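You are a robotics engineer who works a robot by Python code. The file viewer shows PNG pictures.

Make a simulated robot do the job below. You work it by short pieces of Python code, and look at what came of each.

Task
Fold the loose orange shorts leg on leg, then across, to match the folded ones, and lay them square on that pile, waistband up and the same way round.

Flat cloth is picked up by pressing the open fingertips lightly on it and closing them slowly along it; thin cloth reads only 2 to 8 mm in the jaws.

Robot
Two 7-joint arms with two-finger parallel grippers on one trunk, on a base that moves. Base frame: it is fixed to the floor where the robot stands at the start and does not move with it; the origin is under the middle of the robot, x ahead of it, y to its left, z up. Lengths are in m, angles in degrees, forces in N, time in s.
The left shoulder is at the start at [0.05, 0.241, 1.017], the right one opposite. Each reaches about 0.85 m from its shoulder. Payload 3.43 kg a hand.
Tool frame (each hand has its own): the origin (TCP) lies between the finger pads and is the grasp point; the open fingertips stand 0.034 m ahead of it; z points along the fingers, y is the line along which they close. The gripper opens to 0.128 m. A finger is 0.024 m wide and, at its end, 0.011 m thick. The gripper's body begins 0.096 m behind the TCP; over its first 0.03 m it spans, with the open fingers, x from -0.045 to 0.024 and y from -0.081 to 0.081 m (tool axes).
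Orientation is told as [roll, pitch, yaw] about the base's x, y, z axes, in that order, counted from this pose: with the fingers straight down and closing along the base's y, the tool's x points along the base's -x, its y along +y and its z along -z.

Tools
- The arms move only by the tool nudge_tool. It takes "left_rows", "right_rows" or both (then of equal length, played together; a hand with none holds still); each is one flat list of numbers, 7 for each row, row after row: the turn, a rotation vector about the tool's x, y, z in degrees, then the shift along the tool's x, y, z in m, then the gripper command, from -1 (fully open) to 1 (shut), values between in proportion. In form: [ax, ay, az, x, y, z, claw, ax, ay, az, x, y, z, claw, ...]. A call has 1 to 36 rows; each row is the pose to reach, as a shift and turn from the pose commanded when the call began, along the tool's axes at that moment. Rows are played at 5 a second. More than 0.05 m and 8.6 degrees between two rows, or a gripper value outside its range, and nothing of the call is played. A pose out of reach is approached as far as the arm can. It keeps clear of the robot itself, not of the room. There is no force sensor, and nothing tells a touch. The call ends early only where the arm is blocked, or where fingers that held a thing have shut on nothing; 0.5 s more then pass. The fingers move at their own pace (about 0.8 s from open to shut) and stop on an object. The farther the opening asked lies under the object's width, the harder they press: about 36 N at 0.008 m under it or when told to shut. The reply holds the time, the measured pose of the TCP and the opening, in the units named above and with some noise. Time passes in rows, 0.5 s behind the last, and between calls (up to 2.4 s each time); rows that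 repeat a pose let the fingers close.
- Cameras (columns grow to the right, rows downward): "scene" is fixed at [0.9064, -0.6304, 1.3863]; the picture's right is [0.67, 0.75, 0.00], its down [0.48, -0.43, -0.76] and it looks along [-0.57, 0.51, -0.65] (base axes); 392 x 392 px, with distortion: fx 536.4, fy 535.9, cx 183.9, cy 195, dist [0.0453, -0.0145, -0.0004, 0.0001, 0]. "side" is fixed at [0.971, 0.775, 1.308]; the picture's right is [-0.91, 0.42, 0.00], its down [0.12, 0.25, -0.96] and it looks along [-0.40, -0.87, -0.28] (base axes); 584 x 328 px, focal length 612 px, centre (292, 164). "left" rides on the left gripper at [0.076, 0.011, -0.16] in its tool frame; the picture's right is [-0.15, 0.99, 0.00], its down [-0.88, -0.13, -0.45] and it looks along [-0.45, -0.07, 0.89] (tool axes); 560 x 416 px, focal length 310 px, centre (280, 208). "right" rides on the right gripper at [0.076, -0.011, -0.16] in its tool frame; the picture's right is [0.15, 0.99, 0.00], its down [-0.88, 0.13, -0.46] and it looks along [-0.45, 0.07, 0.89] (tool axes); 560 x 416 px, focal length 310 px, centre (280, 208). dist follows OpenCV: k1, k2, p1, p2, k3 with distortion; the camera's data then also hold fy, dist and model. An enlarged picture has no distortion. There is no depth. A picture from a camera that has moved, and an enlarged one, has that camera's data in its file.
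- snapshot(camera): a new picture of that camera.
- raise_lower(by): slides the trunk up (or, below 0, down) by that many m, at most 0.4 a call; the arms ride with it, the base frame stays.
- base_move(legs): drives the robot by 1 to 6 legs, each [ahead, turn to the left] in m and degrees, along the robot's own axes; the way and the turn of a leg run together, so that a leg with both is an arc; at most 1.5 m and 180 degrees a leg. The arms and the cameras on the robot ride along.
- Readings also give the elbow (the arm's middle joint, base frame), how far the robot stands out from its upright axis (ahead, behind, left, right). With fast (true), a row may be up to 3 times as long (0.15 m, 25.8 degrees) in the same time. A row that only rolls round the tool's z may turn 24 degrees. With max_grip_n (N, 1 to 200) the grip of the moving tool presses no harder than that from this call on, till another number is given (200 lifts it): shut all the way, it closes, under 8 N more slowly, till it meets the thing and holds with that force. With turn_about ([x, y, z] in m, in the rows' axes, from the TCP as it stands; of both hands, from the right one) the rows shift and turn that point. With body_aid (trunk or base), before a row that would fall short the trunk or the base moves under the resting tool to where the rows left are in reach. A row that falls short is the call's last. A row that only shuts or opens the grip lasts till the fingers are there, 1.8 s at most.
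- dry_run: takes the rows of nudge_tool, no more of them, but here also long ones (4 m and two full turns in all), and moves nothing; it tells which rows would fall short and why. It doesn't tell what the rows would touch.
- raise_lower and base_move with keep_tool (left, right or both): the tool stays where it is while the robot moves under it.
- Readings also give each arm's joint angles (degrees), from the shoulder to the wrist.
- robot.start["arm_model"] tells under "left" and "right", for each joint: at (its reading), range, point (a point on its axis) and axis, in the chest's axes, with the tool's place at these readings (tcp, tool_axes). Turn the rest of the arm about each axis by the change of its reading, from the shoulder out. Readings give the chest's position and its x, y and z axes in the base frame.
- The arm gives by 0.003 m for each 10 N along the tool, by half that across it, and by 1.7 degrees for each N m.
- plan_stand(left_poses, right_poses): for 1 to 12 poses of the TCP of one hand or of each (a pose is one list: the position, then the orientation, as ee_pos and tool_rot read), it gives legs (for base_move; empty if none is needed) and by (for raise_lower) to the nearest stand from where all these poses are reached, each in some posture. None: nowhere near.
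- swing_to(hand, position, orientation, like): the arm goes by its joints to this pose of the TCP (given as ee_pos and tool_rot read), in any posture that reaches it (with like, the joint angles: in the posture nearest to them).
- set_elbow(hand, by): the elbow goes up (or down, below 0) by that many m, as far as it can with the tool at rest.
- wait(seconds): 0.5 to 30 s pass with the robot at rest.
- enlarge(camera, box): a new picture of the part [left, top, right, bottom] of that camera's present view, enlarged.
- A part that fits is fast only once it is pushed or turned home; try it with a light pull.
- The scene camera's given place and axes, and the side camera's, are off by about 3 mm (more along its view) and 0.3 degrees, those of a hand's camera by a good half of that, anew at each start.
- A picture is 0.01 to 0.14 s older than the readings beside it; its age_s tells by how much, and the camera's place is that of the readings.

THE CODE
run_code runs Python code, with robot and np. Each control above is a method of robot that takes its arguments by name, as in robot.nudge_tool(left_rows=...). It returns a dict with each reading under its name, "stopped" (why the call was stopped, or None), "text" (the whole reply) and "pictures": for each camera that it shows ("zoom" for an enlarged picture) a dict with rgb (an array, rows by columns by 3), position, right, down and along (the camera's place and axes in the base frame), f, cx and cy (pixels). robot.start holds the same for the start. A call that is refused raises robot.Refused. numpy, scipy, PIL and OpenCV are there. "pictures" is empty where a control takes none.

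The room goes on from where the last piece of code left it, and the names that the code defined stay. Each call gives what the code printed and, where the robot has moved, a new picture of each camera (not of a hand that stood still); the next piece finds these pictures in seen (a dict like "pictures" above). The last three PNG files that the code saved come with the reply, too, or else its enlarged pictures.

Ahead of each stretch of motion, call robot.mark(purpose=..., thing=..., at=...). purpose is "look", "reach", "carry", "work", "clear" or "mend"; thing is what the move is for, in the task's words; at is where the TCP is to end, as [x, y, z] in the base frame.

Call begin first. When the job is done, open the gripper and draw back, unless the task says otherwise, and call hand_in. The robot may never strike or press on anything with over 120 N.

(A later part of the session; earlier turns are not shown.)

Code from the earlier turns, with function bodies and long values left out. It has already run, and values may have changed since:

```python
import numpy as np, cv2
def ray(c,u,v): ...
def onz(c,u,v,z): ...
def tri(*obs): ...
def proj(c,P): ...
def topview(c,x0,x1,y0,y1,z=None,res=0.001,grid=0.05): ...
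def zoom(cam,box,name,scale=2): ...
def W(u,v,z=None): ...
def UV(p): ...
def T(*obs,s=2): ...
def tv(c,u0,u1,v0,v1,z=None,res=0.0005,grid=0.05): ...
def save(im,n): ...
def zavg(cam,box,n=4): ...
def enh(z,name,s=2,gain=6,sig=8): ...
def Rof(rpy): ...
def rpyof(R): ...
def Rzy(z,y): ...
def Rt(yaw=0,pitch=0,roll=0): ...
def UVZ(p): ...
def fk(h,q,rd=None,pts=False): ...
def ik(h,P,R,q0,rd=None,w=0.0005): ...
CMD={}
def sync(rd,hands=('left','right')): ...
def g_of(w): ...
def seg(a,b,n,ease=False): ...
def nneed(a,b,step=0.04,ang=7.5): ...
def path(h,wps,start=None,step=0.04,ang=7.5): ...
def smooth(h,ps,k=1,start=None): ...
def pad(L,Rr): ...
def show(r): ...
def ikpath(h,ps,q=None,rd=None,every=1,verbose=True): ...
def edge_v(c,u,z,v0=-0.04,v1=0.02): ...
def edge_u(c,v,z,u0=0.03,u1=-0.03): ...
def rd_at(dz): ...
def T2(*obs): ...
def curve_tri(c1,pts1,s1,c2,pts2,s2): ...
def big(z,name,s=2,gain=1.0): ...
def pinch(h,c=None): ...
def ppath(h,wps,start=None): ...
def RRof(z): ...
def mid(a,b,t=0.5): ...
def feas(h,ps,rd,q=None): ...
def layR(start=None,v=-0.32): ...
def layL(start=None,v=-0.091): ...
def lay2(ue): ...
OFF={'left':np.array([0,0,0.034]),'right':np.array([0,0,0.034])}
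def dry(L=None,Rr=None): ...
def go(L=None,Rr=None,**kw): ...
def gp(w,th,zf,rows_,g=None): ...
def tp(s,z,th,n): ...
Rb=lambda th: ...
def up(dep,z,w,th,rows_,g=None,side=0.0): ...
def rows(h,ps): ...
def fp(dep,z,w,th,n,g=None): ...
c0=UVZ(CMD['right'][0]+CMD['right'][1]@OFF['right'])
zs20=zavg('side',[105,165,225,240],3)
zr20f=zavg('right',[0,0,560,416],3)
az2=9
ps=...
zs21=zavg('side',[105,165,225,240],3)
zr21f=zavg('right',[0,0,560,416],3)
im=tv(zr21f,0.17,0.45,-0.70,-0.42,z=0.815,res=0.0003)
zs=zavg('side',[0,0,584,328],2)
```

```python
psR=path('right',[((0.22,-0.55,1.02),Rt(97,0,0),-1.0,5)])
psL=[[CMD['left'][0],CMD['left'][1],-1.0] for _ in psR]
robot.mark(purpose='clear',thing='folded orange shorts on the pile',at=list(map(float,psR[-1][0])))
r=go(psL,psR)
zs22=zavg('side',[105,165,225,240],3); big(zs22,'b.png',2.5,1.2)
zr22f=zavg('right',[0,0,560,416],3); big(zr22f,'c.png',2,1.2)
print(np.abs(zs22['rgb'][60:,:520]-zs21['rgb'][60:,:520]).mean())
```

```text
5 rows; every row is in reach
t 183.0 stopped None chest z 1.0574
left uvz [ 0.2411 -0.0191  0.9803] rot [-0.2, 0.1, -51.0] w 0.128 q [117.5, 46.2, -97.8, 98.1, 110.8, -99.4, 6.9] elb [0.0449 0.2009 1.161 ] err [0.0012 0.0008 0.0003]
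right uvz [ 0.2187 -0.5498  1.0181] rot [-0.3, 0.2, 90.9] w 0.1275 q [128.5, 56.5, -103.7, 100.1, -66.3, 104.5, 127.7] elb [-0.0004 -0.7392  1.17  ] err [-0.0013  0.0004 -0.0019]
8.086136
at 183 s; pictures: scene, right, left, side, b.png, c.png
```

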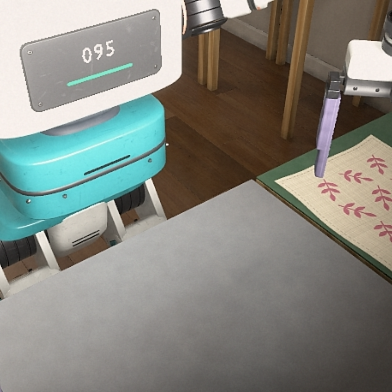

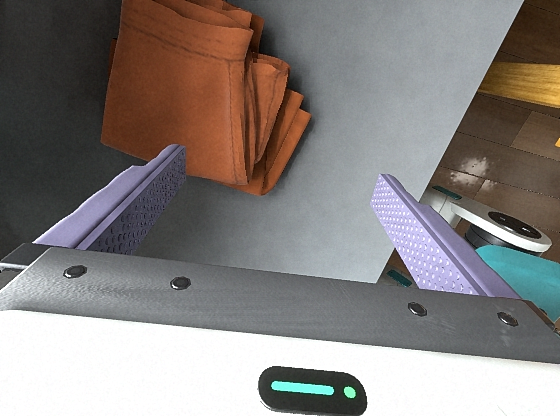

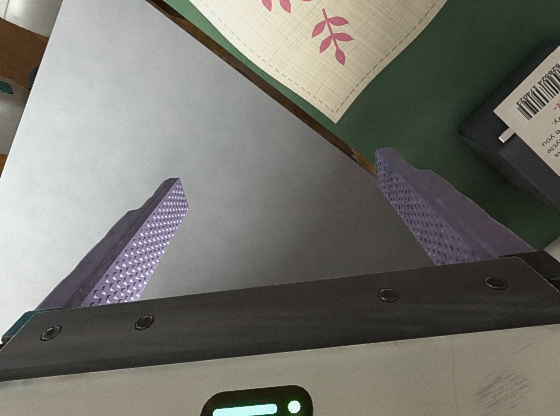

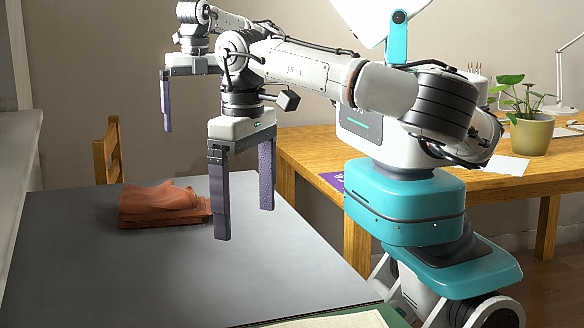

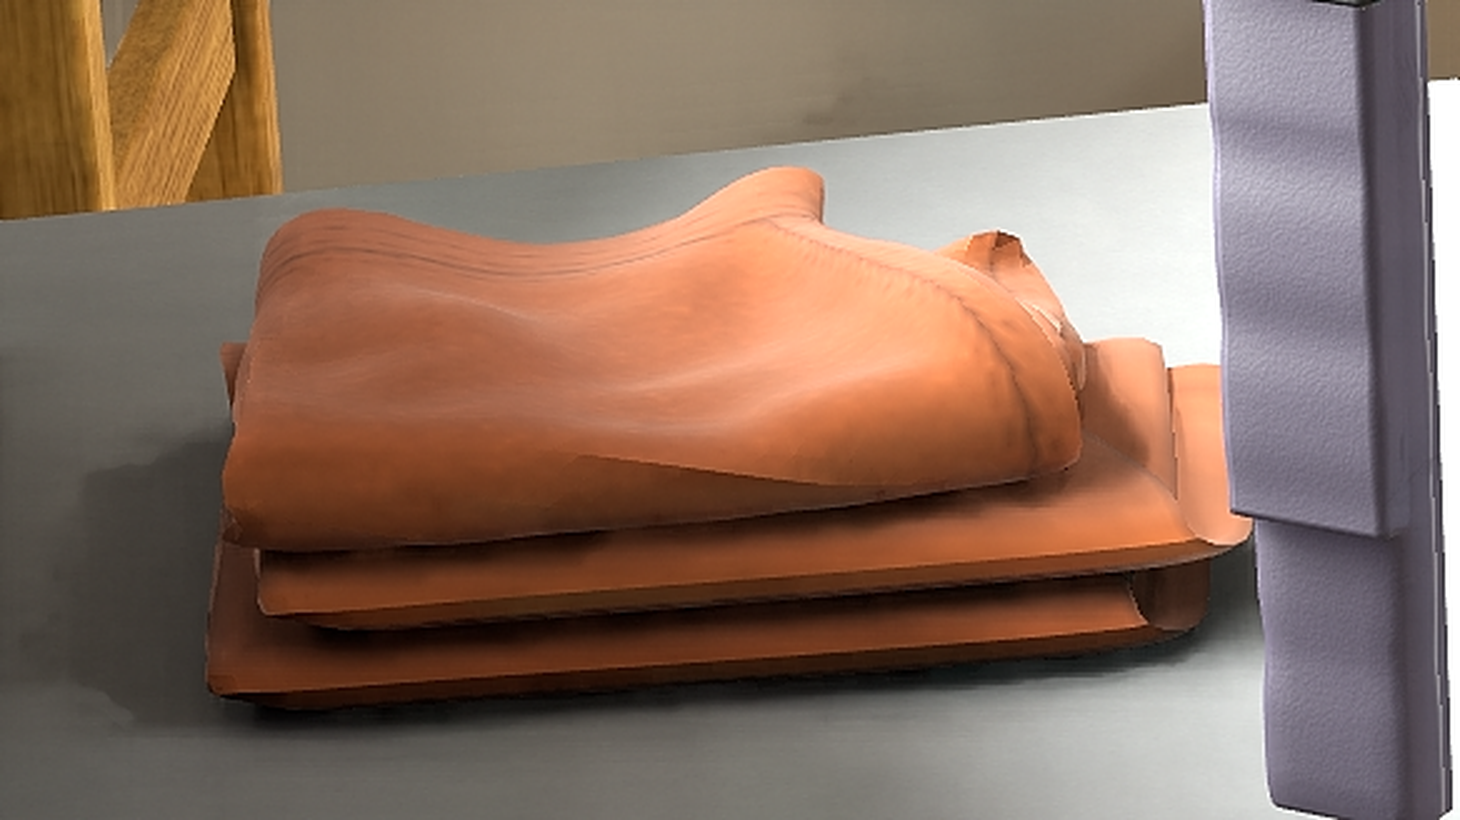

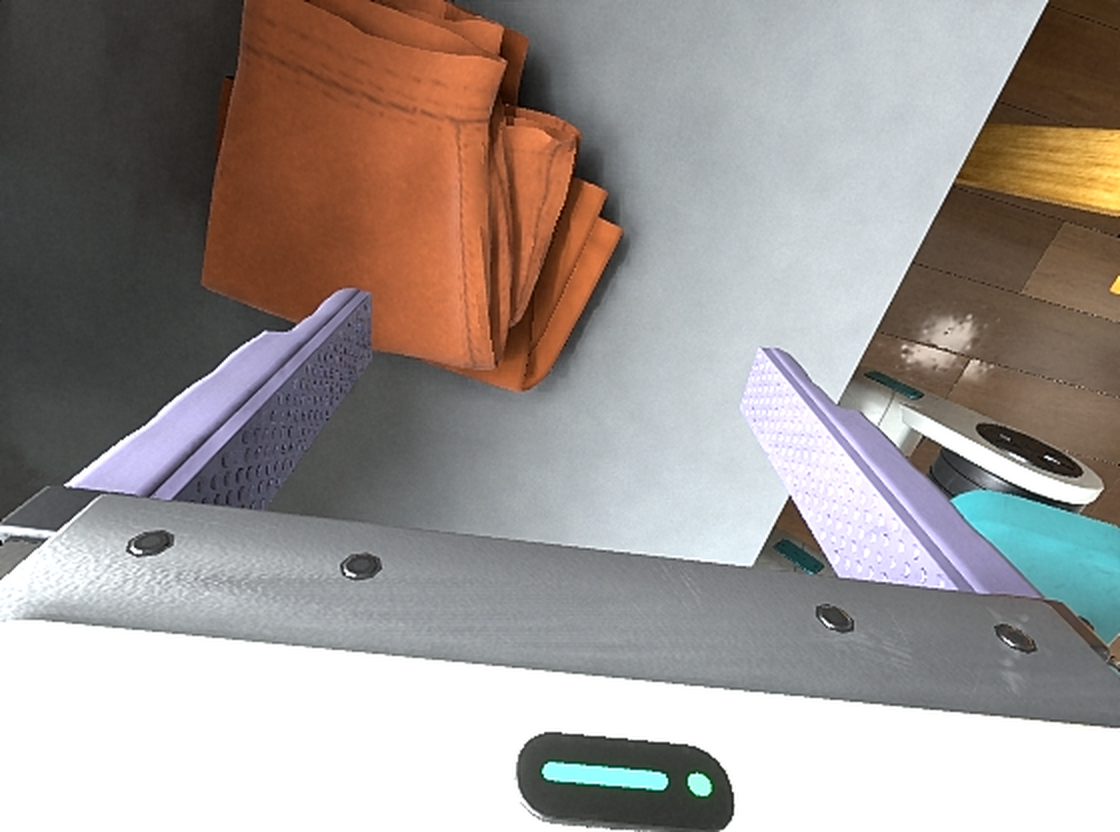

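Request:
hand_in()

```text
Handed in.
```

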